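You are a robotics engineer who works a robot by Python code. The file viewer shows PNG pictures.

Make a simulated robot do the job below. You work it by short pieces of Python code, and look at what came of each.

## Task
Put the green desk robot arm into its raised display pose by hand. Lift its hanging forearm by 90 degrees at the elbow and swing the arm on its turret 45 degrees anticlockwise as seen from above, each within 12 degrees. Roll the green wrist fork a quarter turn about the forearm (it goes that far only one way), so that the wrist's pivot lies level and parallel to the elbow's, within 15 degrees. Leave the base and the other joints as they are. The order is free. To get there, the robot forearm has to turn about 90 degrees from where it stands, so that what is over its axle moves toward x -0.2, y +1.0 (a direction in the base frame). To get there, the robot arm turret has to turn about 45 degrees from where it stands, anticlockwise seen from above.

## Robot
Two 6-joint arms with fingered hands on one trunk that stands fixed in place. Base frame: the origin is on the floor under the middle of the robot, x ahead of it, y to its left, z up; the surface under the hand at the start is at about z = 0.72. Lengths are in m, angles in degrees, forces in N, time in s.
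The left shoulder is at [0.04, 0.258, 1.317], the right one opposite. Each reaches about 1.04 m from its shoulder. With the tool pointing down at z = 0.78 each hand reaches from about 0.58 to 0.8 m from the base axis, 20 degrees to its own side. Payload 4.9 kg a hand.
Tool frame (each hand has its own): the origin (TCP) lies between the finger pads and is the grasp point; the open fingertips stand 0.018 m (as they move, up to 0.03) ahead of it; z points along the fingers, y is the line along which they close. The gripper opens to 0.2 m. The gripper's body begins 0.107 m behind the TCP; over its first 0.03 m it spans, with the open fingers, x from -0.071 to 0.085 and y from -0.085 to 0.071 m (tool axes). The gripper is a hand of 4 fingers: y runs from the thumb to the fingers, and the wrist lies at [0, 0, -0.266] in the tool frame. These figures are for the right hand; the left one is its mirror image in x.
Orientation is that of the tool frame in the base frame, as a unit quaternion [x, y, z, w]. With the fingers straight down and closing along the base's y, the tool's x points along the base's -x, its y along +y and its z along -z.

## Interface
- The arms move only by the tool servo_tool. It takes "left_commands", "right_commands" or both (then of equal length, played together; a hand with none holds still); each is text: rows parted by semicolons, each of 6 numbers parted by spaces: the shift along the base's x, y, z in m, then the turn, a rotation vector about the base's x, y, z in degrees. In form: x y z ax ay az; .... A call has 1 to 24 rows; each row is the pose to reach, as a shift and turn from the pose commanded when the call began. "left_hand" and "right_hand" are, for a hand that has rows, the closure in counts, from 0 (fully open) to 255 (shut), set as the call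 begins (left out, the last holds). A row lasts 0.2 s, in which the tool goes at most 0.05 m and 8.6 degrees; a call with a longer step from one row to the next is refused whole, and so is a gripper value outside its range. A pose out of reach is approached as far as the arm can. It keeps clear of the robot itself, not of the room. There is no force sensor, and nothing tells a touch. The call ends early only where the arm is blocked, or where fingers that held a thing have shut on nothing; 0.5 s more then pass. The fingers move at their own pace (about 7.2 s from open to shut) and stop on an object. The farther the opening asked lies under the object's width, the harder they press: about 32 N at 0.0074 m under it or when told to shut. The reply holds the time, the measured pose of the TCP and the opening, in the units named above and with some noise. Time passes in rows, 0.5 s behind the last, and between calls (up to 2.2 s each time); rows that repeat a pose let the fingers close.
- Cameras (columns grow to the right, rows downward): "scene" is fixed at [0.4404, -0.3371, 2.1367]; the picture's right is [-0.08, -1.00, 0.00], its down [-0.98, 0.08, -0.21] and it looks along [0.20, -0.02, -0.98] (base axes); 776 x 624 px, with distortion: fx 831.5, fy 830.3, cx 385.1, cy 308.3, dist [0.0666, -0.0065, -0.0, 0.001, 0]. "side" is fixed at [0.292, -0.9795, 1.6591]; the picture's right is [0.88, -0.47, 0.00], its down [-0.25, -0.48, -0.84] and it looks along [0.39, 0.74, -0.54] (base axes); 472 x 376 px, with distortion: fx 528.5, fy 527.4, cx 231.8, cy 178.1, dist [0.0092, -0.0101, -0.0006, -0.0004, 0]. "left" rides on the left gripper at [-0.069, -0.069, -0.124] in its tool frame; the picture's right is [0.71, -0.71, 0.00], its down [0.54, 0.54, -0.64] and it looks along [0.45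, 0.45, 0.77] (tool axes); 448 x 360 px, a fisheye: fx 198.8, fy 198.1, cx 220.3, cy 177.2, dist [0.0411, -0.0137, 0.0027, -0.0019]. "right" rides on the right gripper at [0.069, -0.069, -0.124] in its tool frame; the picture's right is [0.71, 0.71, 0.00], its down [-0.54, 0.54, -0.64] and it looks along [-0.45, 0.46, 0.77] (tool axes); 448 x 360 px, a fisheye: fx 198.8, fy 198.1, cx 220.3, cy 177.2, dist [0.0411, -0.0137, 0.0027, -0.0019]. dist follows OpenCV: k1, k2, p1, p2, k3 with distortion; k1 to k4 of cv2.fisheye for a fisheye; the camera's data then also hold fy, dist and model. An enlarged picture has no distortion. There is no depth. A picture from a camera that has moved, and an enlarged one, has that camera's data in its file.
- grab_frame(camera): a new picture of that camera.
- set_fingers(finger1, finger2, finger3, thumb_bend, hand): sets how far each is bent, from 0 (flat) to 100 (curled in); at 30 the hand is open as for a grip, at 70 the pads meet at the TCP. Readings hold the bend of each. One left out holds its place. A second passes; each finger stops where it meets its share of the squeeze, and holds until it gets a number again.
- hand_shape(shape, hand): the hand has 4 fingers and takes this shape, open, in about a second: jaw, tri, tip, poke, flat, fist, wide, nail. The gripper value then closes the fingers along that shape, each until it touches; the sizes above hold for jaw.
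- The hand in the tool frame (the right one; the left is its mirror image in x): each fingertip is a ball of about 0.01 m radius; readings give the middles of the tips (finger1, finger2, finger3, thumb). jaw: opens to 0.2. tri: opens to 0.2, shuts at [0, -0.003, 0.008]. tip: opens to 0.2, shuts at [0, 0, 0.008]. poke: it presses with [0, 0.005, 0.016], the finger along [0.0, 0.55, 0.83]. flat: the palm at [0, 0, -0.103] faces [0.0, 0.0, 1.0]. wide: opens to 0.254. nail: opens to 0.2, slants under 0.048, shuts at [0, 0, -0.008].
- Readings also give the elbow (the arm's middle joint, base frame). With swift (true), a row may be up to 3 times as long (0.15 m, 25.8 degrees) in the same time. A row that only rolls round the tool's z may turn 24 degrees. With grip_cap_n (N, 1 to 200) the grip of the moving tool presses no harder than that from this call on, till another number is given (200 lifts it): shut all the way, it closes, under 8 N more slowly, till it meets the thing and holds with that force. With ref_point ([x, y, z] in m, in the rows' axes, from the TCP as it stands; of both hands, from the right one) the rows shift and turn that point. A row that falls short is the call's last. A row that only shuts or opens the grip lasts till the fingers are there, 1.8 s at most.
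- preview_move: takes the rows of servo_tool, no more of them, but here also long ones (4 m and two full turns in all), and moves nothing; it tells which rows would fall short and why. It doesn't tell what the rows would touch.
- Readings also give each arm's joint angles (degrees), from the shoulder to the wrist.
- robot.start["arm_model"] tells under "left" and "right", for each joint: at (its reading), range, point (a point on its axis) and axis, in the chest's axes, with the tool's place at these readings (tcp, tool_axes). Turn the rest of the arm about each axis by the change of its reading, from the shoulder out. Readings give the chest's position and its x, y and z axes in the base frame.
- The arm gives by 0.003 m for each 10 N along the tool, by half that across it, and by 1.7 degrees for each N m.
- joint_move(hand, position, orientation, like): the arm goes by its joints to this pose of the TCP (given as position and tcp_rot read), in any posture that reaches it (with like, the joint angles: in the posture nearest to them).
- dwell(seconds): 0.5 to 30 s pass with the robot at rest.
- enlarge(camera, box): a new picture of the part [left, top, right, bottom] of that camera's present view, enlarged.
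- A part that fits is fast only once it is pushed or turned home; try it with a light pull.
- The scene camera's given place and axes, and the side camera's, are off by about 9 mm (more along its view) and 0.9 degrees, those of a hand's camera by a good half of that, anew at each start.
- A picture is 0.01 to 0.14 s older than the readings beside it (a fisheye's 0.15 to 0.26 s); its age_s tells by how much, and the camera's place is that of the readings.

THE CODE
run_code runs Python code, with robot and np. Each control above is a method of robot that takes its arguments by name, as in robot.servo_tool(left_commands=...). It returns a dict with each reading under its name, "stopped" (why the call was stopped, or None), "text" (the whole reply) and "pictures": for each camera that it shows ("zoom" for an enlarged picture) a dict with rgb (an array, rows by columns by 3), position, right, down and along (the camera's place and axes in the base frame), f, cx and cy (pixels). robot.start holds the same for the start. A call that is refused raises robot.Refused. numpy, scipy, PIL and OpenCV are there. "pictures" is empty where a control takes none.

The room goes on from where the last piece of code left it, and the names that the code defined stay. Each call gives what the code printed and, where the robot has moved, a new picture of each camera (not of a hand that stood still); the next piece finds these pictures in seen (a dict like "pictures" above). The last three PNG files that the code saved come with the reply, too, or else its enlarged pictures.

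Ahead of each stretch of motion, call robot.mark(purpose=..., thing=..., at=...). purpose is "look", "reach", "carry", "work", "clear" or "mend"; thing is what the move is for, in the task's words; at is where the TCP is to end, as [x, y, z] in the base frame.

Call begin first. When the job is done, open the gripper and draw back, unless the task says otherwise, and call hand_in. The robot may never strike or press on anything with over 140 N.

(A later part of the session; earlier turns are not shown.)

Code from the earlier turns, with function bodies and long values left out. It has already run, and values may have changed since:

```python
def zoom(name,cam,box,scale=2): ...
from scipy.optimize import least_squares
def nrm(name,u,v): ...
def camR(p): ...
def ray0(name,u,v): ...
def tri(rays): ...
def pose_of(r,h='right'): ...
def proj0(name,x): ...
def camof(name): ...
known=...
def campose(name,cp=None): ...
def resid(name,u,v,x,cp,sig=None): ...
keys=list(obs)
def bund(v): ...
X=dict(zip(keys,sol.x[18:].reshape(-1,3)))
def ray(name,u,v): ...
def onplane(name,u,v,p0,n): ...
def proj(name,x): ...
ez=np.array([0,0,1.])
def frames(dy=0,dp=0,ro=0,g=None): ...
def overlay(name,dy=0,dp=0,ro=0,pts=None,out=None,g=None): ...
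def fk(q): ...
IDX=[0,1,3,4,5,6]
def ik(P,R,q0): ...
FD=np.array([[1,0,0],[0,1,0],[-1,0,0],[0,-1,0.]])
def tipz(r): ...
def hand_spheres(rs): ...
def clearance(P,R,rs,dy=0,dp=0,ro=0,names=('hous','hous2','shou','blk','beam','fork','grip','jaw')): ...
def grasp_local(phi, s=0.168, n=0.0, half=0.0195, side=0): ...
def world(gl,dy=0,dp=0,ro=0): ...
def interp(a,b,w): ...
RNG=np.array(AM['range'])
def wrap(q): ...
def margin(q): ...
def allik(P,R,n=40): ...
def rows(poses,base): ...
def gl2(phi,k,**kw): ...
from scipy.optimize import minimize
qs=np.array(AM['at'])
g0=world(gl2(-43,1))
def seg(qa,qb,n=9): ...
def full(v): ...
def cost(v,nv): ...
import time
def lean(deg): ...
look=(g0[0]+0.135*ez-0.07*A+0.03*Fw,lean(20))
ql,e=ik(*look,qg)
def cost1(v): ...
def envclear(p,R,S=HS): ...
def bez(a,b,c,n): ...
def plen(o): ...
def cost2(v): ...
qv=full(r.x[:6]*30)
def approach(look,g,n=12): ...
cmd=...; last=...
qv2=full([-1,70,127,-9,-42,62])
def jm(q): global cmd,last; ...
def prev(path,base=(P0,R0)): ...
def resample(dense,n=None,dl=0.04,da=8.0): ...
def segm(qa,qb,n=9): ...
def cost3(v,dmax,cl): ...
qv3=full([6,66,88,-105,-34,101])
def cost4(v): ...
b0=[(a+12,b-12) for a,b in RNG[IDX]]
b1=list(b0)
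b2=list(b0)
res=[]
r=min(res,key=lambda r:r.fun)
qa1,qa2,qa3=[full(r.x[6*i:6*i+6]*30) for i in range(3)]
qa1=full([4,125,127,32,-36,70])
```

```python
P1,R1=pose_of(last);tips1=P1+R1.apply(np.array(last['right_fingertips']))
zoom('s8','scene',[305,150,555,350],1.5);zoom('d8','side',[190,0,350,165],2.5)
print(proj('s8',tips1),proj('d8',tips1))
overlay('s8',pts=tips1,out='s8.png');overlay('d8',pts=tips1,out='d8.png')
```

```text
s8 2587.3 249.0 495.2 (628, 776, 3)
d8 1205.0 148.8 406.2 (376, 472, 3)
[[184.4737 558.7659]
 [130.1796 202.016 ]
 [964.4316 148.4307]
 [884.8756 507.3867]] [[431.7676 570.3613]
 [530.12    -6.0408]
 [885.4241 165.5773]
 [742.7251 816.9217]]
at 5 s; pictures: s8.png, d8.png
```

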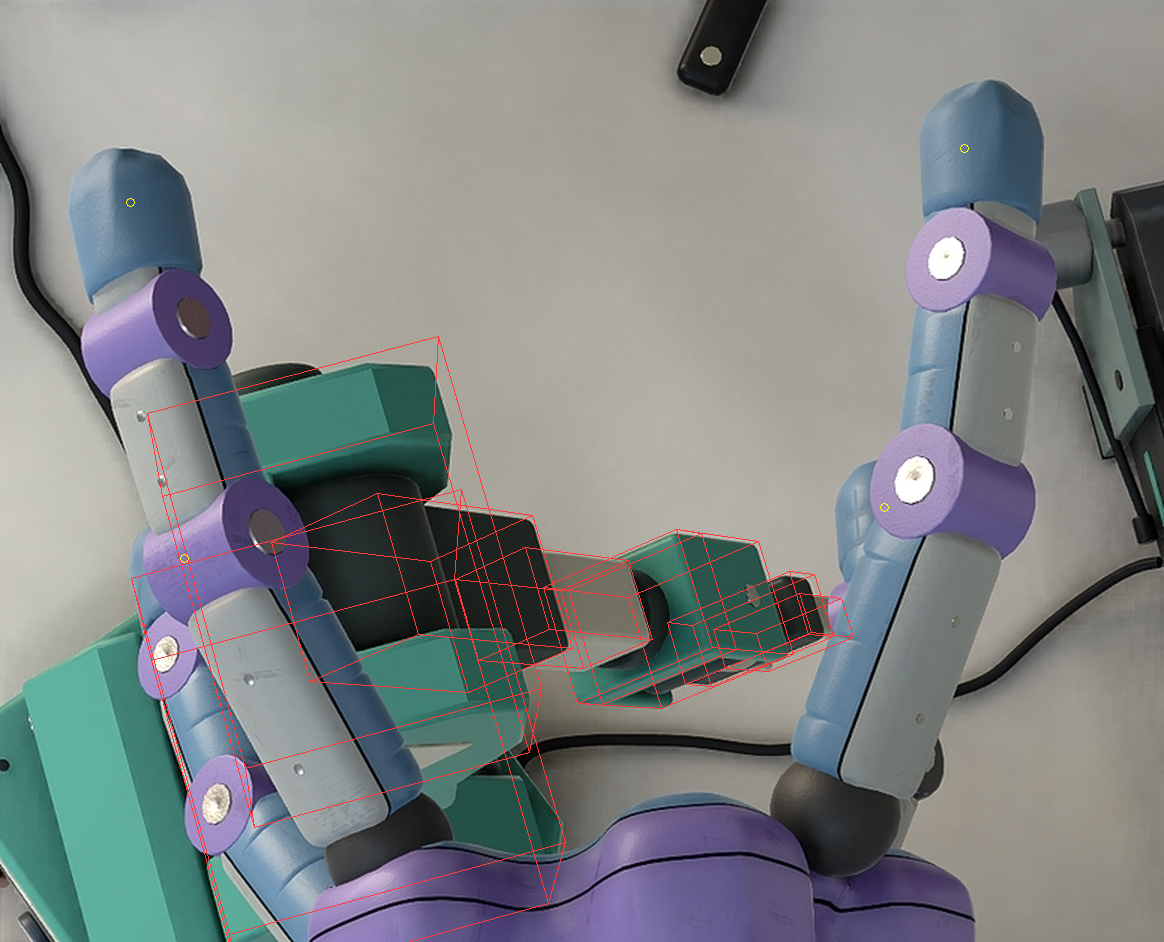

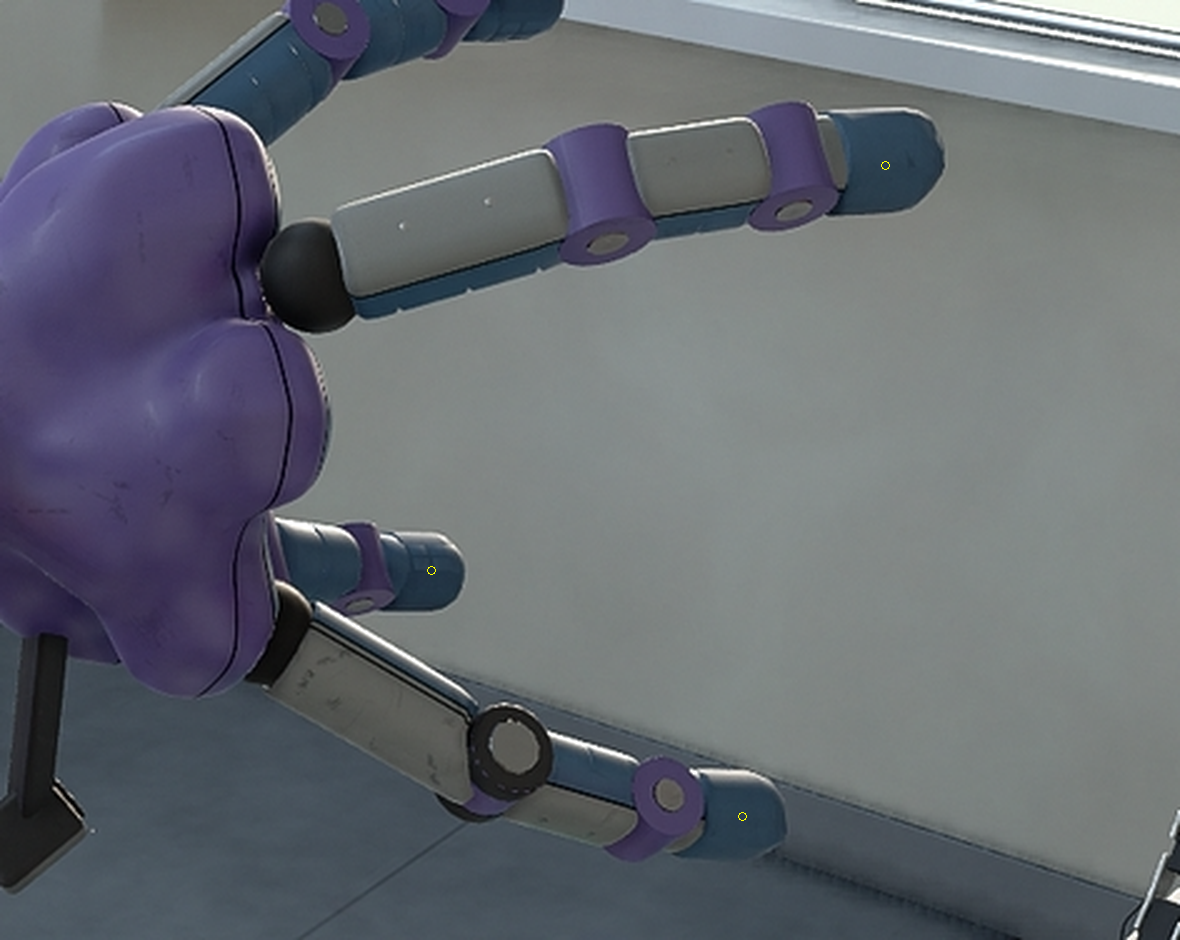

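```python
NT=np.array([[0.11,0,0.008],[0,0.11,0.008],[-0.11,0,0.008],[0,-0.11,0.008]]);tn1=P1+R1.apply(NT)
known+=[(tn1[1],'s8',130,204,0.0012),(tn1[2],'s8',981,137,0.0012),(tn1[0],'d8',427,572,0.0012),(tn1[2],'d8',895,160,0.0012),(tn1[3],'d8',742,815,0.0012)]
for q in([15,68,131,42,-62,28],[18,73,131,40,-60,30]):
    qa2=full(q);s=segm(qa1,qa2);print(np.round(s[:5],3),s[5][-1][0],min(envclear(*x[:2]) for x in s[5]))
    if jm(qa2): break
```

```text
[0.087 0.16  0.028 0.    0.051] [ 0.6594 -0.3881  1.3268] 0.11089494002523188
clock: 6.3
left_position: [0.3297, 0.3633, 1.3258]
left_tcp_rot: [-0.001, 1.0, 0.0, 0.0]
left_finger_gap: 0.1999
left_shape: jaw
left_bend: [30.0, 30.0, 30.0, 30.0]
left_fingertips: [[-0.1094, -0.0006, 0.0079], [0.0002, 0.1097, 0.0079], [0.11, 0.0, 0.0083], [-0.0006, -0.1101, 0.0078]]
left_joint angles: [24.2, 141.4, 0.0, 125.4, -67.0, 103.2, -101.0]
left_elbow: [-0.0471, 0.4929, 1.5974]
right_position: [0.6599, -0.3875, 1.3273]
right_tcp_rot: [0.323, 0.675, 0.282, 0.601]
right_finger_gap: 0.1998
right_shape: jaw
right_bend: [30.0, 30.0, 30.0, 30.0]
right_fingertips: [[0.1089, -0.0001, 0.0076], [-0.0004, 0.1096, 0.0085], [-0.1083, -0.0001, 0.0076], [-0.0002, -0.1105, 0.0078]]
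right_joint angles: [-1.3, 111.3, 0.0, 130.9, 20.2, -46.0, 77.7]
right_elbow: [0.0785, -0.6046, 1.4524]
chest position: [0.0005, -0.0002, 1.3162]
chest axes: [[1.0, 0.0, -0.0001], [0.0, 1.0, -0.0001], [0.0001, 0.0001, 1.0]]
[ 0.6594 -0.3881  1.3268] [0.3247 0.6739 0.2812 0.601 ]
at 6 s; pictures: scene, right, side
```

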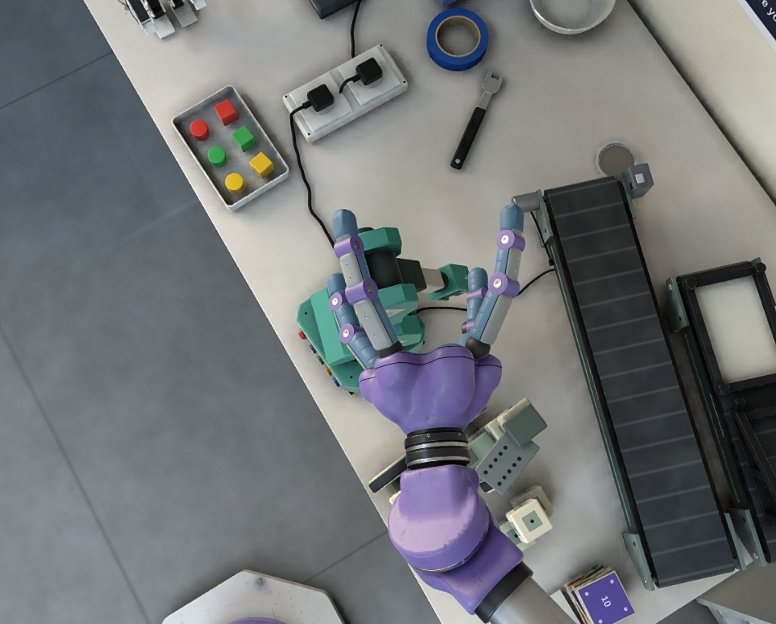

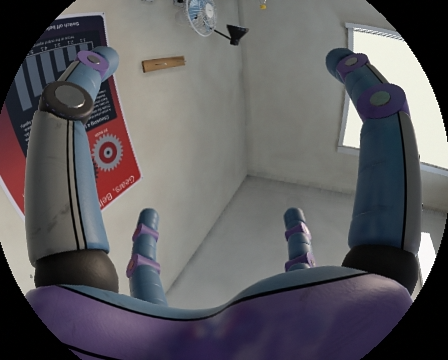

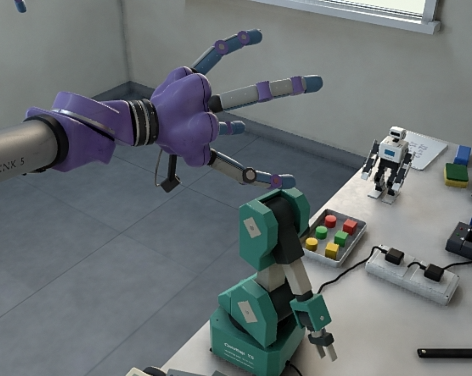

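```python
qc=np.array(last['right_joint angles'])
from math import comb
def bezn(C,n): m=len(C)-1; return [sum(comb(m,i)*w**i*(1-w)**(m-i)*c for i,c in enumerate(C)) for w in np.linspace(0,1,n)]
def cost5(v):
    v=v*30;o=[fk(x) for x in bezn([qc,full(v[:6]),full(v[6:]),ql],13)]
    c=12*sum(np.linalg.norm(o[i+1][0]-o[i][0])**2+(0.15*(o[i+1][1]*o[i][1].inv()).magnitude())**2+0.15*np.linalg.norm(o[i+1][2][3]-o[i][2][3])**2 for i in range(12))
    return c+100*sum(max(0,0.065-envclear(x[0],x[1]))**2 for x in o[:-3])
bb=[(a+12,b-12) for a,b in RNG[IDX]];bb[4]=(-145,-40)
r=minimize(cost5,np.r_[(qc*2/3+ql/3)[IDX],(qc/3+ql*2/3)[IDX]]/30,method='SLSQP',bounds=np.array(bb*2)/30,options=dict(maxiter=80,ftol=1e-6))
C=[qc,full(r.x[:6]*30),full(r.x[6:]*30),ql];print(np.round(C))
for x in bezn(C,13):
    p,R,pts=fk(x);print(x.round(),p.round(3),R.apply(ez).round(2),round(envclear(p,R),3))
dn=[fk(x)[:2] for x in bezn(C,121)]
for n in(14,17,20):
    for off in([0,0,0],[0.002,0,0],[-0.002,0,0],[-0.005,0,0]):
        path=[(p+np.array(off),R) for p,R in resample(dn,n)]
        print(n,off,prev(path+[g0],cmd)[:130])
print(len(resample(dn)))
```

```text
[[  -1.  111.    0.  131.   20.  -46.   78.]
 [  15.   86.    0.  129.   95.  -40.  -15.]
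 [  28.   58.    0.  105.  116. -112.   -6.]
 [  44.   42.    0.   77.  108. -139.   -7.]]
[ -1. 111.   0. 131.  20. -46.  78.] [ 0.66  -0.388  1.327] [ 0.99 -0.01 -0.12] 0.111
[  3. 105.   0. 130.  38. -46.  56.] [ 0.654 -0.4    1.306] [ 0.97 -0.02 -0.24] 0.096
[  6.  99.   0. 128.  53. -49.  39.] [ 0.651 -0.41   1.291] [ 0.94 -0.01 -0.33] 0.084
[ 10.  92.   0. 126.  67. -54.  25.] [ 0.648 -0.419  1.278] [ 0.91  0.02 -0.42] 0.076
[ 14.  86.   0. 123.  78. -62.  15.] [ 0.647 -0.429  1.263] [ 0.86  0.06 -0.5 ] 0.07
[ 18.  80.   0. 119.  88. -70.   7.] [ 0.645 -0.439  1.246] [ 0.81  0.1  -0.58] 0.066
[ 21.  74.   0. 114.  95. -80.   1.] [ 0.644 -0.449  1.227] [ 0.74  0.15 -0.65] 0.064
[ 25.  68.   0. 109. 101. -91.  -3.] [ 0.644 -0.46   1.207] [ 0.67  0.2  -0.71] 0.064
[  28.   62.    0.  103.  106. -102.   -5.] [ 0.645 -0.472  1.186] [ 0.6   0.24 -0.77] 0.065
[  32.   56.    0.   97.  109. -112.   -6.] [ 0.648 -0.485  1.163] [ 0.52  0.26 -0.81] 0.066
[  36.   51.    0.   91.  110. -122.   -7.] [ 0.653 -0.498  1.139] [ 0.44  0.28 -0.85] 0.048
[  40.   47.    0.   84.  110. -131.   -7.] [ 0.66  -0.51   1.115] [ 0.36  0.28 -0.89] 0.023
[  44.   42.    0.   77.  108. -139.   -7.] [ 0.668 -0.519  1.094] [ 0.29  0.27 -0.92] 0.011
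14 [0, 0, 0] every row is in reach
14 [0.002, 0, 0] right hand would fall short: row 12, 13, 14, 15 (row 12: joint 4 at its end (1 is at the shoulder); short by 0.005 m and 1.0 degre
14 [-0.002, 0, 0] right hand would fall short: row 3, 4 (row 3: the arm can't take that pose from this posture; short by 0.007 m and 2.0 degrees; an
14 [-0.005, 0, 0] right hand would fall short: row 2, 3, 4, 5, 6, 7, 8, 9 (row 2: the arm can't take that pose from this posture; short by 0.005 m a
17 [0, 0, 0] right hand would fall short: row 15, 16, 17, 18 (row 15: joint 4 at its end (1 is at the shoulder); short by 0.011 m and 2.0 degre
17 [0.002, 0, 0] right hand would fall short: row 15, 16, 17, 18 (row 15: joint 4 at its end (1 is at the shoulder); short by 0.011 m and 2.0 degre
17 [-0.002, 0, 0] right hand would fall short: row 4 (row 4: the arm can't take that pose from this posture; short by 0.007 m and 2.0 degrees; anoth
17 [-0.005, 0, 0] right hand would fall short: row 3, 4, 5, 6, 7, 8, 9, 10, 11 (row 3: the arm can't take that pose from this posture; short by 0.01
20 [0, 0, 0] right hand would fall short: row 18, 19, 20, 21 (row 18: joint 4 at its end (1 is at the shoulder); short by 0.018 m and 3.0 degre
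20 [0.002, 0, 0] right hand would fall short: row 18, 19, 20, 21 (row 18: joint 4 at its end (1 is at the shoulder); short by 0.018 m and 3.0 degre
20 [-0.002, 0, 0] every row is in reach
20 [-0.005, 0, 0] right hand would fall short: row 3, 4, 5, 6, 7, 8, 9, 10, 11 (row 3: the arm can't take that pose from this posture; short by 0.00
9
at 6 s; pictures: scene, side
```

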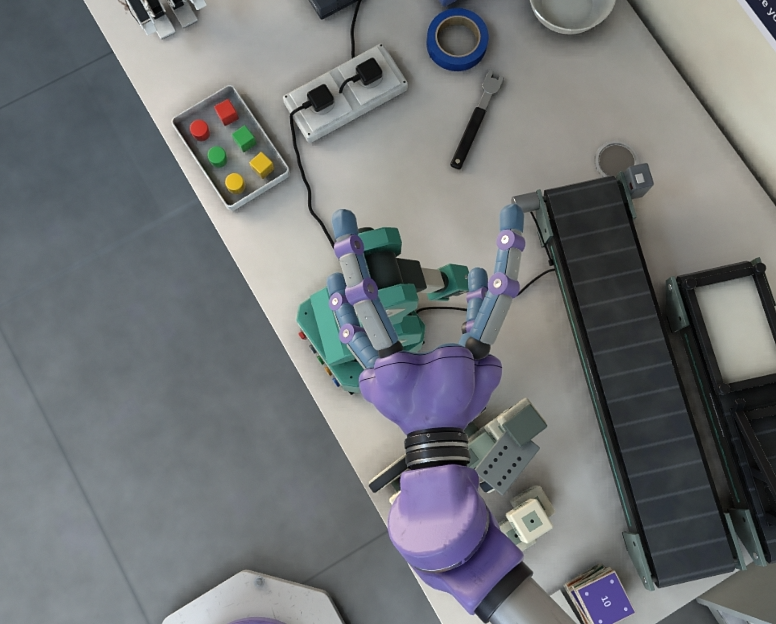

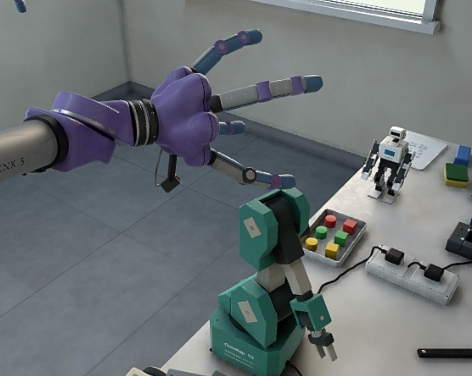

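```python
for qq in(qv,qv2,qv3,qa1):
    print('goal',qq.round())
    for q in allik(*fk(qq)[:2],60): print('   ',q.round(),np.round(seg(qs,q,21)[:4],3),np.round(segm(qs,q,21)[2],3))
print('now');
for q in allik(*cmd,60): print('   ',q.round())
for goal in [look]+approach(look,g0)[:4]:
    print(goal[0])
    for q in allik(*goal,60):
        s=seg(qc,q,21);print('   ',q.round(),np.round(s[:4],3),min(min(clearance(x[0],x[1],[0.11]*4).values()) for x in s[4]))
print(last.keys())
```

```text
goal [  0.  56.   0. 107. -57. -42. 102.]
    [  0.  56.   0. 107. -57. -42. 102.] [0.507 2.566 0.154 0.006] 0.169
    [-41. 124.   0. 107. 112. 103. -80.] [0.879 4.539 0.276 0.   ] 0.339
    [   0.   56.    0.  107.  102.   42. -100.] [0.853 4.474 0.258 0.   ] 0.305
    [ -41.  124.    0.  107.   -4. -103.  164.] [0.556 2.346 0.17  0.026] 0.207
goal [ -1.  70.   0. 127.  -9. -42.  62.]
    [ -1.  70.   0. 127.  -9. -42.  62.] [0.499 2.572 0.152 0.031] 0.17
    [  -1.   70.    0.  127.  149.   42. -140.] [0.955 4.861 0.312 0.   ] 0.325
    [-18. 110.   0. 127. 130.  63. -98.] [0.865 4.356 0.311 0.   ] 0.323
    [-18. 110.   0. 127. -16. -63. 116.] [0.448 2.112 0.119 0.048] 0.158
goal [   6.   66.    0.   88. -105.  -34.  101.]
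    [-37. 114.   0.  88. -40. -84. 117.] [0.553 2.308 0.145 0.045] 0.192
    [ -37.  114.    0.   88.   91.   84. -111.] [0.765 4.418 0.235 0.014] 0.29
    [  6.  66.   0.  88.  58.  34. -96.] [0.697 3.969 0.219 0.005] 0.244
    [   6.   66.    0.   88. -105.  -34.  101.] [0.461 2.28  0.071 0.013] 0.147
goal [  4. 125.   0. 127.  32. -36.  70.]
    [  32.   55.    0.  127. -168.   81.  144.] [0.38  1.46  0.107 0.057] 0.107
    [ 32.  55.   0. 127.  59. -81.  10.] [0.729 3.399 0.209 0.007] 0.241
    [  4. 125.   0. 127.  32. -36.  70.] [0.476 2.097 0.146 0.015] 0.162
    [   4.  125.    0.  127. -166.   36. -128.] [0.432 5.769 0.139 0.013] 0.139
now
    [ 15.  68.   0. 131.  42. -62.  28.]
    [ -1. 112.   0. 131.  20. -46.  79.]
[ 0.6679 -0.5192  1.0937]
    [  44.   42.    0.   77.  108. -139.   -7.] [0.662 2.343 0.253 0.   ] 32
    [-39. 138.   0.  77. -27.  57.  82.] [0.3   1.215 0.058 0.   ] -11
[ 0.6885 -0.5129  1.0841]
    [  49.   37.    0.   70.  104. -145.   -6.] [0.748 2.534 0.293 0.   ] 26
    [-46. 143.   0.  70. -22.  63.  79.] [0.301 1.256 0.052 0.   ] -11
    [ -46.  143.    0.   70. -169.  -63.  -67.] [0.555 6.095 0.116 0.   ] 16
[ 0.7038 -0.5077  1.0743]
    [ 54.  33.   0.  62. 160. 147.  54.] [1.489 6.236 0.521 0.002] 24
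    [-52. 147.   0.  62. -21.  68.  78.] [0.309 1.304 0.049 0.   ] -5
    [ -52.  147.    0.   63. -163.  -68.  -65.] [0.571 6.099 0.129 0.   ] 4
    [  54.   33.    0.   62.   99. -147.   -6.] [0.828 2.696 0.329 0.   ] 24
[ 0.7148 -0.5032  1.064 ]
    [  58.   30.    0.   56.   94. -148.   -8.] [0.905 2.835 0.362 0.   ] 22
    [-57. 150.   0.  56. -20.  74.  77.] [0.326 1.354 0.052 0.   ] 2
    [ 58.  30.   0.  56. 153. 148.  52.] [1.532 6.175 0.541 0.003] 22
    [ -57.  150.    0.   56. -159.  -74.  -62.] [0.594 6.099 0.143 0.   ] -6
[ 0.7224 -0.4992  1.0531]
    [  62.   27.    0.   49.   88. -147.  -10.] [0.979 2.958 0.394 0.   ] 22
    [ 62.  27.   0.  49. 149. 147.  51.] [1.568 6.121 0.559 0.004] 22
dict_keys(['stopped', 'text', 'clock', 'left_position', 'left_tcp_rot', 'left_finger_gap', 'left_shape', 'left_bend', 'left_fingertips', 'left_joint angles', 'left_elbow', 'right_position', 'right_tcp_rot', 'right_finger_gap', 'right_shape', 'right_bend', 'right_fingertips', 'right_joint angles', 'right_elbow', 'chest position', 'chest axes', 'pictures'])
at 6 s; pictures: none, as the robot has not moved
```

```python
def cost6(v):
    v=v*30
    q=full(v[:6]);L,ang,dev,sink,o=seg(qc,q,7);p,R,pts=o[-1]
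    o2=[fk(x) for x in bez(q,full(v[6:]),ql,7)]
    c=L+0.12*ang+plen(o2)+500*max(0,dev-0.08)**2+500*max(0,sink-0.005)**2+500*max(0,0.03-(pts[3][2]-p[2]))**2
    c+=300*sum(max(0,0.075-envclear(x[0],x[1]))**2 for x in o)+100*sum(max(0,0.055-envclear(x[0],x[1]))**2 for x in o2[:-3])
    return c
bb=[(a+12,b-12) for a,b in RNG[IDX]];bb[4]=(-145,-40);bb[1]=(30,72)
r=minimize(cost6,np.array([18,72,112,90,-75,5,30,57,95,105,-110,-5.])/30,method='SLSQP',bounds=np.array(bb*2)/30,options=dict(maxiter=80,ftol=1e-6))
qa2,qa3=full(r.x[:6]*30),full(r.x[6:]*30);print(r.fun,qa2.round(),qa3.round(),fk(qa2)[0],fk(qa2)[1].apply(ez),fk(qa2)[2][3])
for q in allik(*fk(qa2)[:2],60):
    s=seg(qc,q,21);print('   ',q.round(),np.round(s[:4],3),min(min(clearance(x[0],x[1],[0.11]*4).values()) for x in s[4]))
```

```text
0.6786177533153119 [  21.   72.    0.  132.  100. -110.   32.] [  27.   53.    0.  113.  114. -126.   13.] [ 0.5428 -0.389   1.1932] [ 0.6068 -0.0224 -0.7945] [ 0.112  -0.613   1.2204]
    [  21.   72.    0.  132.  100. -110.   32.] [0.261 1.136 0.08  0.   ] 70
    [  8. 108.   0. 132.  99. -68.  26.] [0.2   0.871 0.039 0.   ] 65
    [  21.   72.    0.  132. -151.  110.  141.] [0.538 2.33  0.215 0.002] 101
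    [   8.  108.    0.  132. -118.   68.  168.] [0.474 1.904 0.184 0.003] 94
at 6 s; pictures: none, as the robot has not moved
```

```python
def cost6(v):
    v=v*30
    q=full(v[:6]);L,ang,dev,sink,o=seg(qc,q,7);p,R,pts=o[-1]
    o2=[fk(x) for x in bez(q,full(v[6:]),ql,7)]
    c=L+0.12*ang+plen(o2)+500*max(0,dev-0.08)**2+500*max(0,sink-0.005)**2+2000*max(0,0.012-(pts[3][2]-p[2]))**2
    c+=300*sum(max(0,0.07-envclear(x[0],x[1]))**2 for x in o)+100*sum(max(0,0.055-envclear(x[0],x[1]))**2 for x in o2[:-3])
    return c
r=minimize(cost6,np.array([18,72,112,90,-75,5,30,57,95,105,-110,-5.])/30,method='SLSQP',bounds=np.array(bb*2)/30,options=dict(maxiter=80,ftol=1e-6))
qa2,qa3=full(r.x[:6]*30),full(r.x[6:]*30);print(r.fun,qa2.round(),qa3.round(),fk(qa2)[0],fk(qa2)[1].apply(ez),fk(qa2)[2][3])
cl=[]
for q in allik(*fk(qa2)[:2],60):
    s=seg(qc,q,21);cl.append(min(min(clearance(x[0],x[1],[0.11]*4).values()) for x in s[4]));print('   ',q.round(),np.round(s[:4],3),cl[-1])
if min(cl)>50: jm(qa2)
```

```text
0.6052819353450848 [ 14.  72.   0. 130.  78. -82.  54.] [  25.   56.    0.  109.  112. -106.    6.] [ 0.6106 -0.3801  1.2013] [ 0.7939  0.0581 -0.6052] [ 0.1003 -0.613   1.2126]
    [  0. 108.   0. 130.  73. -47.  65.] [0.142 0.771 0.019 0.   ] 73
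    [ 14.  72.   0. 130.  78. -82.  54.] [0.192 0.879 0.058 0.   ] 67
    [  14.   72.    0.  130. -149.   82. -173.] [0.475 5.635 0.193 0.   ] 57
    [   0.  108.    0.  130. -132.   47. -139.] [0.418 5.616 0.163 0.004] 59
clock: 9.2
left_position: [0.3297, 0.3626, 1.3259]
left_tcp_rot: [-0.001, 1.0, 0.0, 0.0]
left_finger_gap: 0.1999
left_shape: jaw
left_bend: [30.0, 30.0, 30.0, 30.0]
left_fingertips: [[-0.1094, -0.0006, 0.0079], [0.0002, 0.1097, 0.0079], [0.11, 0.0, 0.0083], [-0.0006, -0.1101, 0.0078]]
left_joint angles: [24.2, 141.4, 0.0, 125.4, -67.0, 103.2, -101.0]
left_elbow: [-0.0471, 0.4929, 1.5974]
right_position: [0.6115, -0.3801, 1.2006]
right_tcp_rot: [0.577, 0.685, 0.307, 0.32]
right_finger_gap: 0.1998
right_shape: jaw
right_bend: [30.0, 30.0, 30.0, 30.0]
right_fingertips: [[0.1089, -0.0001, 0.0076], [-0.0004, 0.1096, 0.0085], [-0.1083, -0.0001, 0.0076], [-0.0002, -0.1105, 0.0078]]
right_joint angles: [-0.5, 109.8, 0.0, 129.7, 71.9, -45.6, 66.2]
right_elbow: [0.073, -0.6087, 1.4428]
chest position: [0.0002, -0.0008, 1.3159]
chest axes: [[1.0, 0.0, 0.0], [0.0, 1.0, 0.0005], [0.0, -0.0005, 1.0]]
[ 0.6106 -0.3801  1.2013] [0.5768 0.6855 0.3101 0.3182]
at 9 s; pictures: scene, right, side
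```

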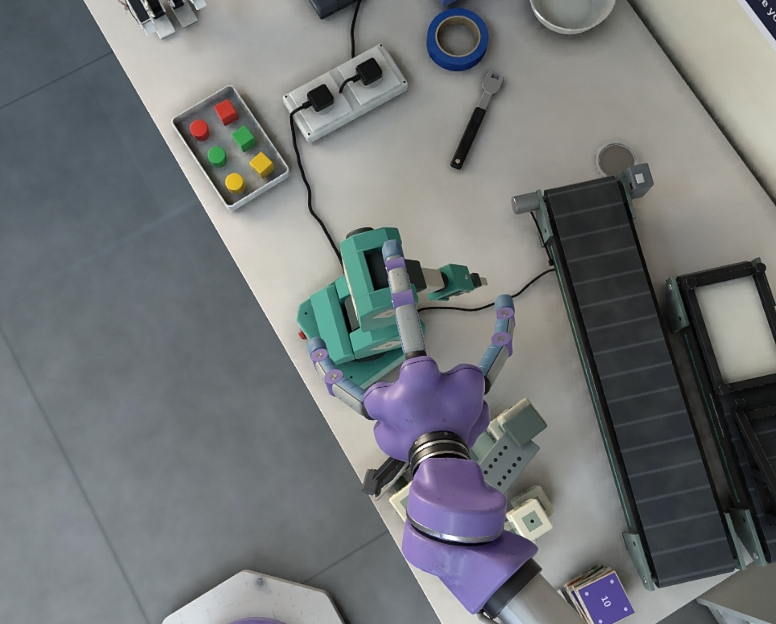

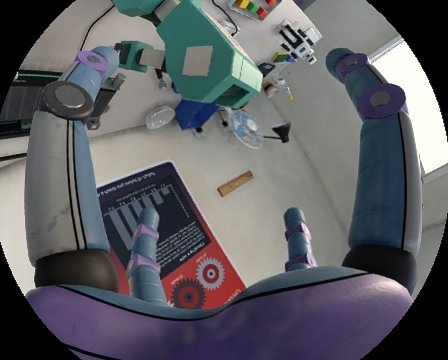

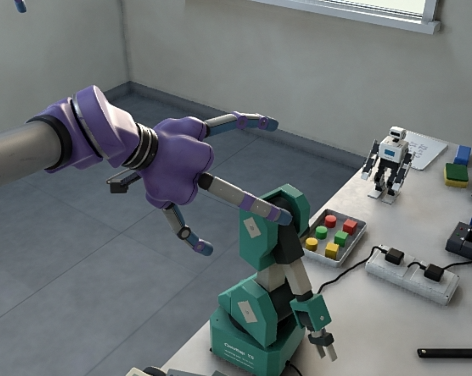

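```python
zoom('r8','right',[150,0,280,120],2.2);zoom('r9','right',[105,20,175,90],2.2)
overlay('r8',pts=[X[k] for k in keys],out='r8.png');overlay('r9',pts=[X[k] for k in keys],out='r9.png')
qc=np.array(last['right_joint angles']);print(fk(qc)[0],pose_of(last)[0],cmd[0],np.degrees((pose_of(last)[1]*cmd[1].inv()).as_rotvec()))
pr=robot.preview_move(right_commands='0 0 0 0 0 0');print(pr['text']);print(cmd[0]+cmd[1].apply(last['right_fingertips']))
bb=[(a+12,b-12) for a,b in RNG[IDX]];bb[4]=(-145,-40)
r=minimize(cost5,np.r_[(qc*2/3+ql/3)[IDX],(qc/3+ql*2/3)[IDX]]/30,method='SLSQP',bounds=np.array(bb*2)/30,options=dict(maxiter=80,ftol=1e-6))
C=[qc,full(r.x[:6]*30),full(r.x[6:]*30),ql];print(np.round(C))
for x in bezn(C,13):
    p,R,pts=fk(x);print(x.round(),p.round(3),R.apply(ez).round(2),round(envclear(p,R),3))
t0=time.time()
for n in(6,8,10,12,14,17,20):
    s=''
    for off in np.arange(-0.003,0.0021,0.0005):
        path=[(fk(x)[0]+np.array([off,0,0]),fk(x)[1]) for x in bezn(C,n+1)[1:]]
        t=prev(path+[g0],cmd); s+='Y' if t.startswith('every') else ('y' if (' %d '%(n+1)) not in t.split('(')[0] else '.')
    print(n,s,round(time.time()-t0))
```

```text
r8 461.8 242.8 584.6 (448, 448, 3)
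r9 667.2 585.4 764.7 (448, 448, 3)
[ 0.6108 -0.3802  1.2005] [ 0.6115 -0.3801  1.2006] [ 0.6106 -0.3801  1.2013] [-0.3387  0.0501 -0.2237]
every row is in reach
right fingertips at the last pose, as now bent (base frame): [[0.603, -0.272, 1.188], [0.682, -0.364, 1.283], [0.631, -0.487, 1.205], [0.552, -0.395, 1.109]]
[[ 0.6022 -0.272   1.1881]
 [ 0.6825 -0.3644  1.283 ]
 [ 0.6309 -0.4867  1.2051]
 [ 0.5513 -0.3955  1.1091]]
[[  -0.  110.    0.  130.   72.  -46.   66.]
 [   8.   84.    0.  119.  107.  -57.    5.]
 [  26.   60.    0.  101.  119. -103.   -1.]
 [  44.   42.    0.   77.  108. -139.   -7.]]
[ -0. 110.   0. 130.  72. -46.  66.] [ 0.611 -0.38   1.201] [ 0.79  0.05 -0.61] 0.067
[  2. 103.   0. 127.  80. -49.  52.] [ 0.613 -0.39   1.196] [ 0.77  0.09 -0.63] 0.064
[  4.  97.   0. 124.  88. -54.  40.] [ 0.616 -0.401  1.193] [ 0.74  0.13 -0.66] 0.064
[  7.  91.   0. 121.  94. -60.  30.] [ 0.619 -0.413  1.19 ] [ 0.72  0.17 -0.68] 0.065
[ 11.  85.   0. 117.  99. -67.  21.] [ 0.622 -0.425  1.186] [ 0.69  0.21 -0.7 ] 0.066
[ 14.  79.   0. 113. 104. -74.  14.] [ 0.625 -0.438  1.182] [ 0.66  0.24 -0.71] 0.067
[ 18.  73.   0. 109. 107. -83.   9.] [ 0.629 -0.45   1.176] [ 0.62  0.28 -0.73] 0.067
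[ 22.  67.   0. 104. 110. -92.   4.] [ 0.633 -0.462  1.167] [ 0.58  0.31 -0.76] 0.067
[  26.   62.    0.   99.  111. -101.    1.] [ 0.639 -0.475  1.156] [ 0.53  0.32 -0.78] 0.065
[  31.   57.    0.   94.  112. -111.   -2.] [ 0.646 -0.487  1.143] [ 0.48  0.33 -0.81] 0.064
[  35.   52.    0.   89.  112. -120.   -4.] [ 0.653 -0.499  1.128] [ 0.43  0.32 -0.84] 0.044
[  39.   47.    0.   83.  111. -130.   -5.] [ 0.661 -0.509  1.111] [ 0.36  0.31 -0.88] 0.024
[  44.   42.    0.   77.  108. -139.   -7.] [ 0.668 -0.519  1.094] [ 0.29  0.27 -0.92] 0.011
6 yyyYYYYY... 2
8 yyYYYYYY... 3
10 yyyYYYYYY.. 5
12 yyyYYYYYY.. 6
14 yyYYYYYYY.. 8
17 yyYYYYY.... 10
20 yYYYYYY.... 12
at 9 s; pictures: scene, side, r8.png, r9.png
```

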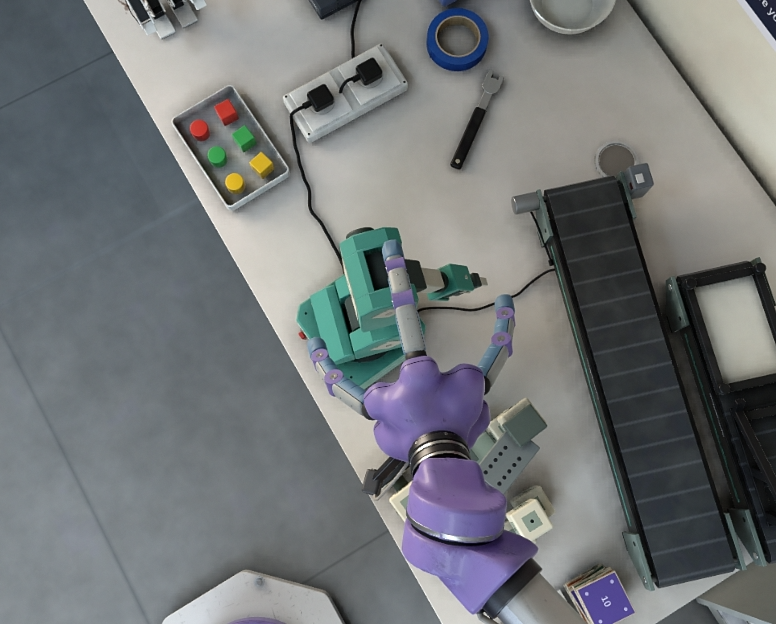

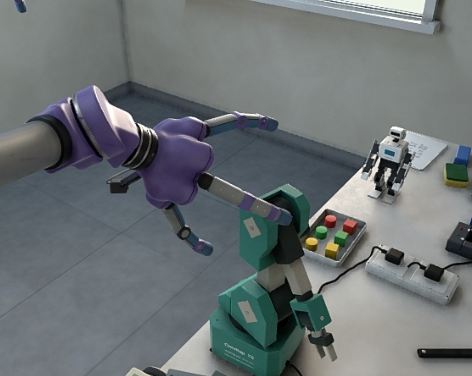

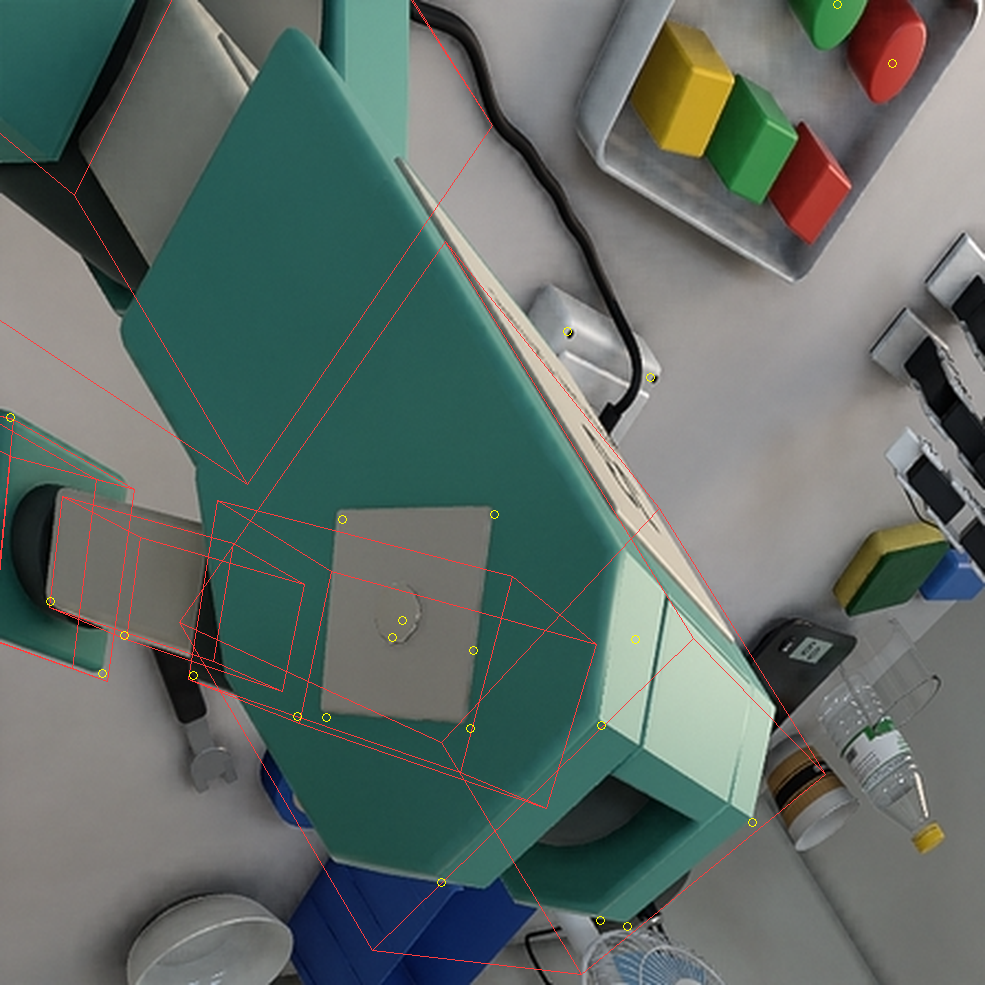

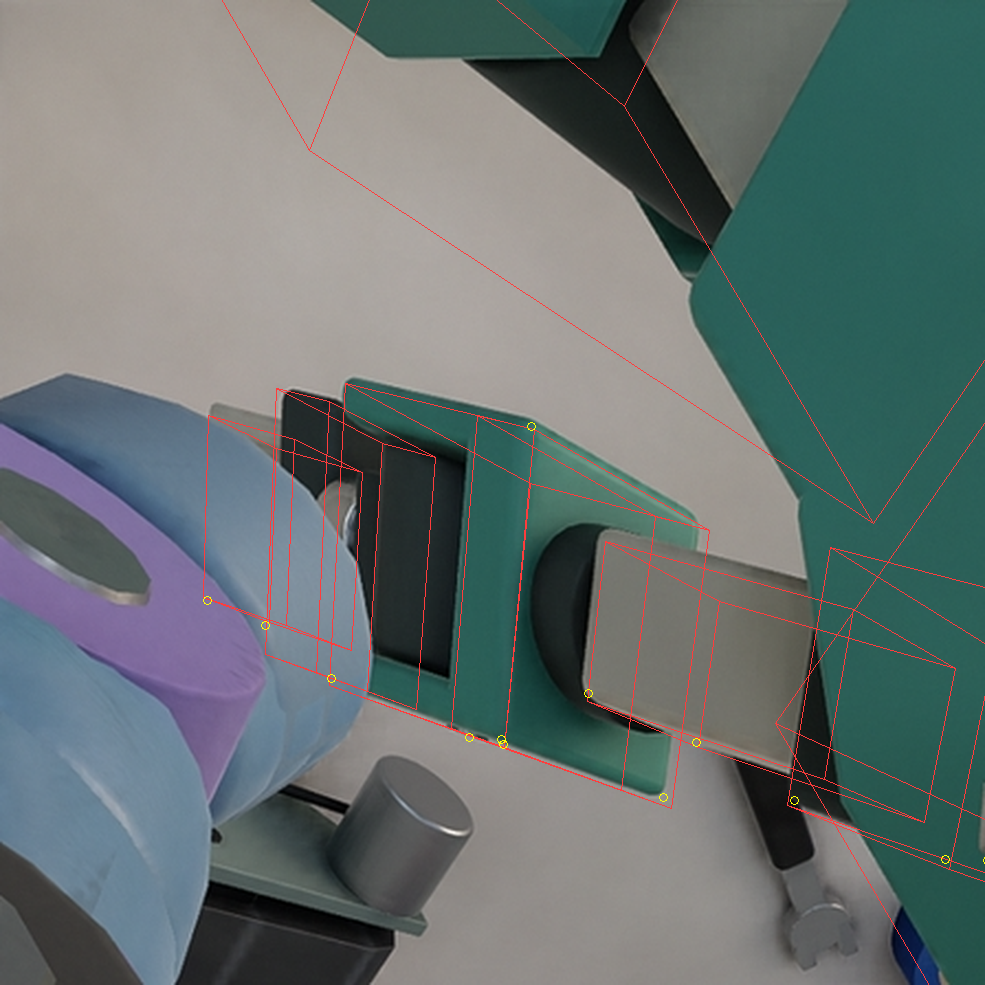

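```python
def show(r):
    print('t',r['clock'],'stopped',r['stopped'],'pos',r['right_position'],'err mm',((np.array(r['right_position'])-cmd[0])*1000).round(1),'deg',np.degrees((pose_of(r)[1]*cmd[1].inv()).as_rotvec()).round(1))
    print(' q',r['right_joint angles'],'gap',r['right_finger_gap'],'bend',r['right_bend']);print(' tips',r['right_fingertips'])
def go(path,**kw):
    global cmd,last
    r=robot.servo_tool(right_commands=rows(path,cmd),**kw);cmd=path[-1];last=r;show(r)
    if r['stopped'] or 'short' in r['text']: print(r['text'])
    return r
path=[(fk(x)[0]+np.array([-0.001,0,0]),fk(x)[1]) for x in bezn(C,15)[1:]]
r=go(path[:8],right_hand=107)
if r['right_joint angles'][1]<85 and not r['stopped']:
    ap=approach(look,g0)
    r=go(path[8:]+ap[:6])
```

```text
t 11.3 stopped None pos [0.6332, -0.4611, 1.1684] err mm [ 1.4 -0.6 -0.1] deg [0.2 0.  0.1]
 q [-8.0, 111.6, 0.0, 104.5, 135.1, -43.5, -21.4] gap 0.1129 bend [48.0, 48.0, 48.0, 47.0]
 tips [[0.0642, 0.0002, 0.0076], [-0.0002, 0.0642, 0.0081], [-0.065, -0.0004, 0.0082], [0.0008, -0.0668, 0.0086]]
at 11 s; pictures: scene, right, side
```

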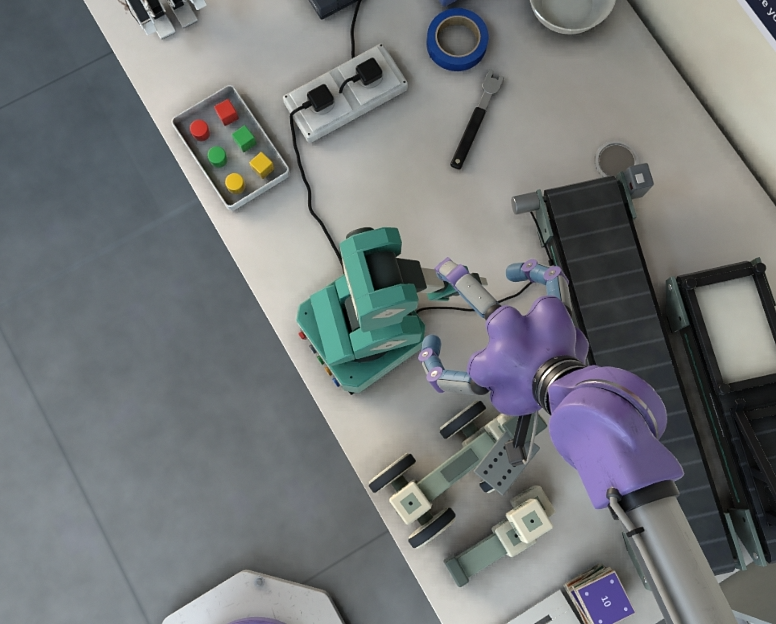

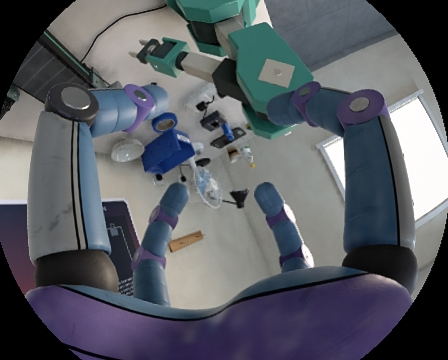

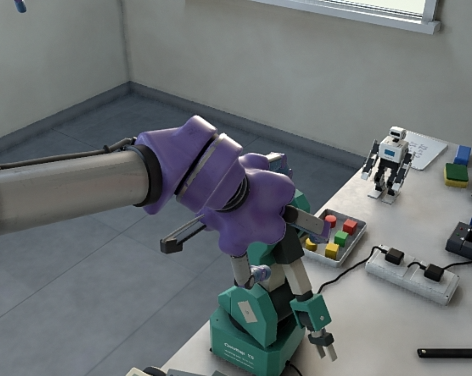

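```python
qc=np.array(last['right_joint angles']);P2,R2=pose_of(last)
# finger kinematics
LB=np.array([0.053,-0.113]);J0=[LB,np.array([0.0915,-0.0607]),np.array([0.1045,-0.0225]),np.array([0.11,0.008])]
LL=[np.linalg.norm(b-a) for a,b in zip(J0[:-1],J0[1:])]
from functools import lru_cache
@lru_cache(None)
def fing(r):
    def J(v):
        an=np.cumsum([v[0],-v[1],-0.6*v[1]]);return np.vstack([LB,LB+np.cumsum([l*np.array([np.sin(a),np.cos(a)]) for l,a in zip(LL,an)],0)])
    return J(least_squares(lambda v:J(v)[-1]-[r,0.008],[0.5,0.8]).x)
def tipz(r): return 0.008
def hand_spheres(rs):
    S=[]
    for d,r in zip(FD,rs):
        J=fing(round(r,4))
        for i in range(3):
            for w in np.linspace(0,1,6):
                p=J[i]*(1-w)+J[i+1]*w; S.append(np.r_[d*p[0]+ez*p[1],[0.0145,0.013,0.0105][i]])
    for an in np.arange(0,360,22.5):
        c,s=np.cos(np.radians(an)),np.sin(np.radians(an))
        S+= [[0.06*c,0.06*s,-0.12,0.018],[0.045*c,0.045*s,-0.145,0.02]]
    S+=[[0,0,-0.18,0.04],[0,0,-0.21,0.045],[0,0,-0.266,0.065],[0.075,-0.075,-0.135,0.025]]
    return np.array(S)
print(fing(0.065),fing(0.042))
zoom('s9','scene',[400,240,620,420],1.4)
pts=np.array([d*j[0]+ez*j[1] for d in FD for j in fing(0.065)]);overlay('s9',pts=P2+R2.apply(pts),out='s9.png')
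zoom('r10','right',[125,0,325,140],2.2);overlay('r10',pts=[X[k] for k in keys],out='r10.png')
HS2=hand_spheres([0.066]*4)
q=ql
for goal in [look]+approach(look,g0)[:4]:
    q,e=ik(*goal,q);s=segm(qc,q,21);print('   ',q.round(),np.round(s[:5],3),round(seg(qc,q,21)[2],3),min(min(clearance(x[0],x[1],[0.066]*4).values()) for x in s[5]))
pre=approach(look,g0)[4];qpre,e=ik(*pre,q)
def cost7(v,dmax):
    q=full(v*30);L,ang,dev,sink,da,o=segm(qc,q,9);p,R,pts=o[-1]
    o2=seg(q,qpre,5)[4]
    c=L+0.12*ang+plen(o2)+1000*max(0,dev-dmax)**2+1000*max(0,sink-0.01)**2
    c+=500*sum(max(0,0.05-envclear(x[0],x[1],HS2))**2 for x in o)
    return c
bb=[(a+14,b-14) for a,b in RNG[IDX]];bb[4]=(-150,-40);bb[1]=(10,31)
c7=[]
for dmax in(0.17,0.13,0.09):
    r=minimize(cost7,np.array([50,31,75,100,-140,-5.])/30,args=(dmax,),method='SLSQP',bounds=np.array(bb)/30,options=dict(maxiter=80,ftol=1e-6))
    q=full(r.x*30);c7.append(q);print(round(r.fun,3),q.round(),fk(q)[0],fk(q)[1].apply(ez),fk(q)[2][3],np.round(segm(qc,q,21)[:5],3))
```

```text
[[ 0.053  -0.113 ]
 [ 0.0876 -0.058 ]
 [ 0.0817 -0.0181]
 [ 0.065   0.008 ]] [[ 0.053  -0.113 ]
 [ 0.0767 -0.0525]
 [ 0.0634 -0.0144]
 [ 0.042   0.008 ]]
s9 2903.0 -45.6 238.5 (628, 776, 3)
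r10 294.3 210.4 453.4 (448, 448, 3)
    [  44.   42.    0.   77.  108. -139.   -7.] [0.228 0.472 0.089 0.    0.118] 0.087 56
    [  49.   37.    0.   70.  104. -145.   -6.] [0.29  0.537 0.116 0.001 0.168] 0.115 49
    [  54.   33.    0.   62.   99. -147.   -6.] [0.352 0.636 0.142 0.003 0.221] 0.142 47
    [  58.   30.    0.   56.   94. -148.   -8.] [0.416 0.758 0.169 0.006 0.276] 0.169 44
    [  62.   27.    0.   49.   88. -147.  -10.] [0.482 0.892 0.197 0.009 0.334] 0.197 41
0.528 [  46.   31.    0.   79.   82. -149.   11.] [ 0.681  -0.5362  1.0656] [ 0.2001 -0.1075 -0.9739] [ 0.2919 -0.4503  1.1164] [0.282 0.646 0.105 0.01  0.104]
0.528 [  46.   31.    0.   78.   83. -149.   11.] [ 0.682  -0.5363  1.0669] [ 0.2014 -0.1041 -0.974 ] [ 0.2929 -0.4503  1.1176] [0.283 0.644 0.105 0.011 0.105]
0.569 [  54.   31.    0.   87.   90. -150.   14.] [ 0.7116 -0.4852  1.2159] [ 0.4722 -0.0316 -0.8809] [ 0.3183 -0.4503  1.1551] [0.224 0.447 0.092 0.011 0.092]
at 11 s; pictures: s9.png, r10.png
```

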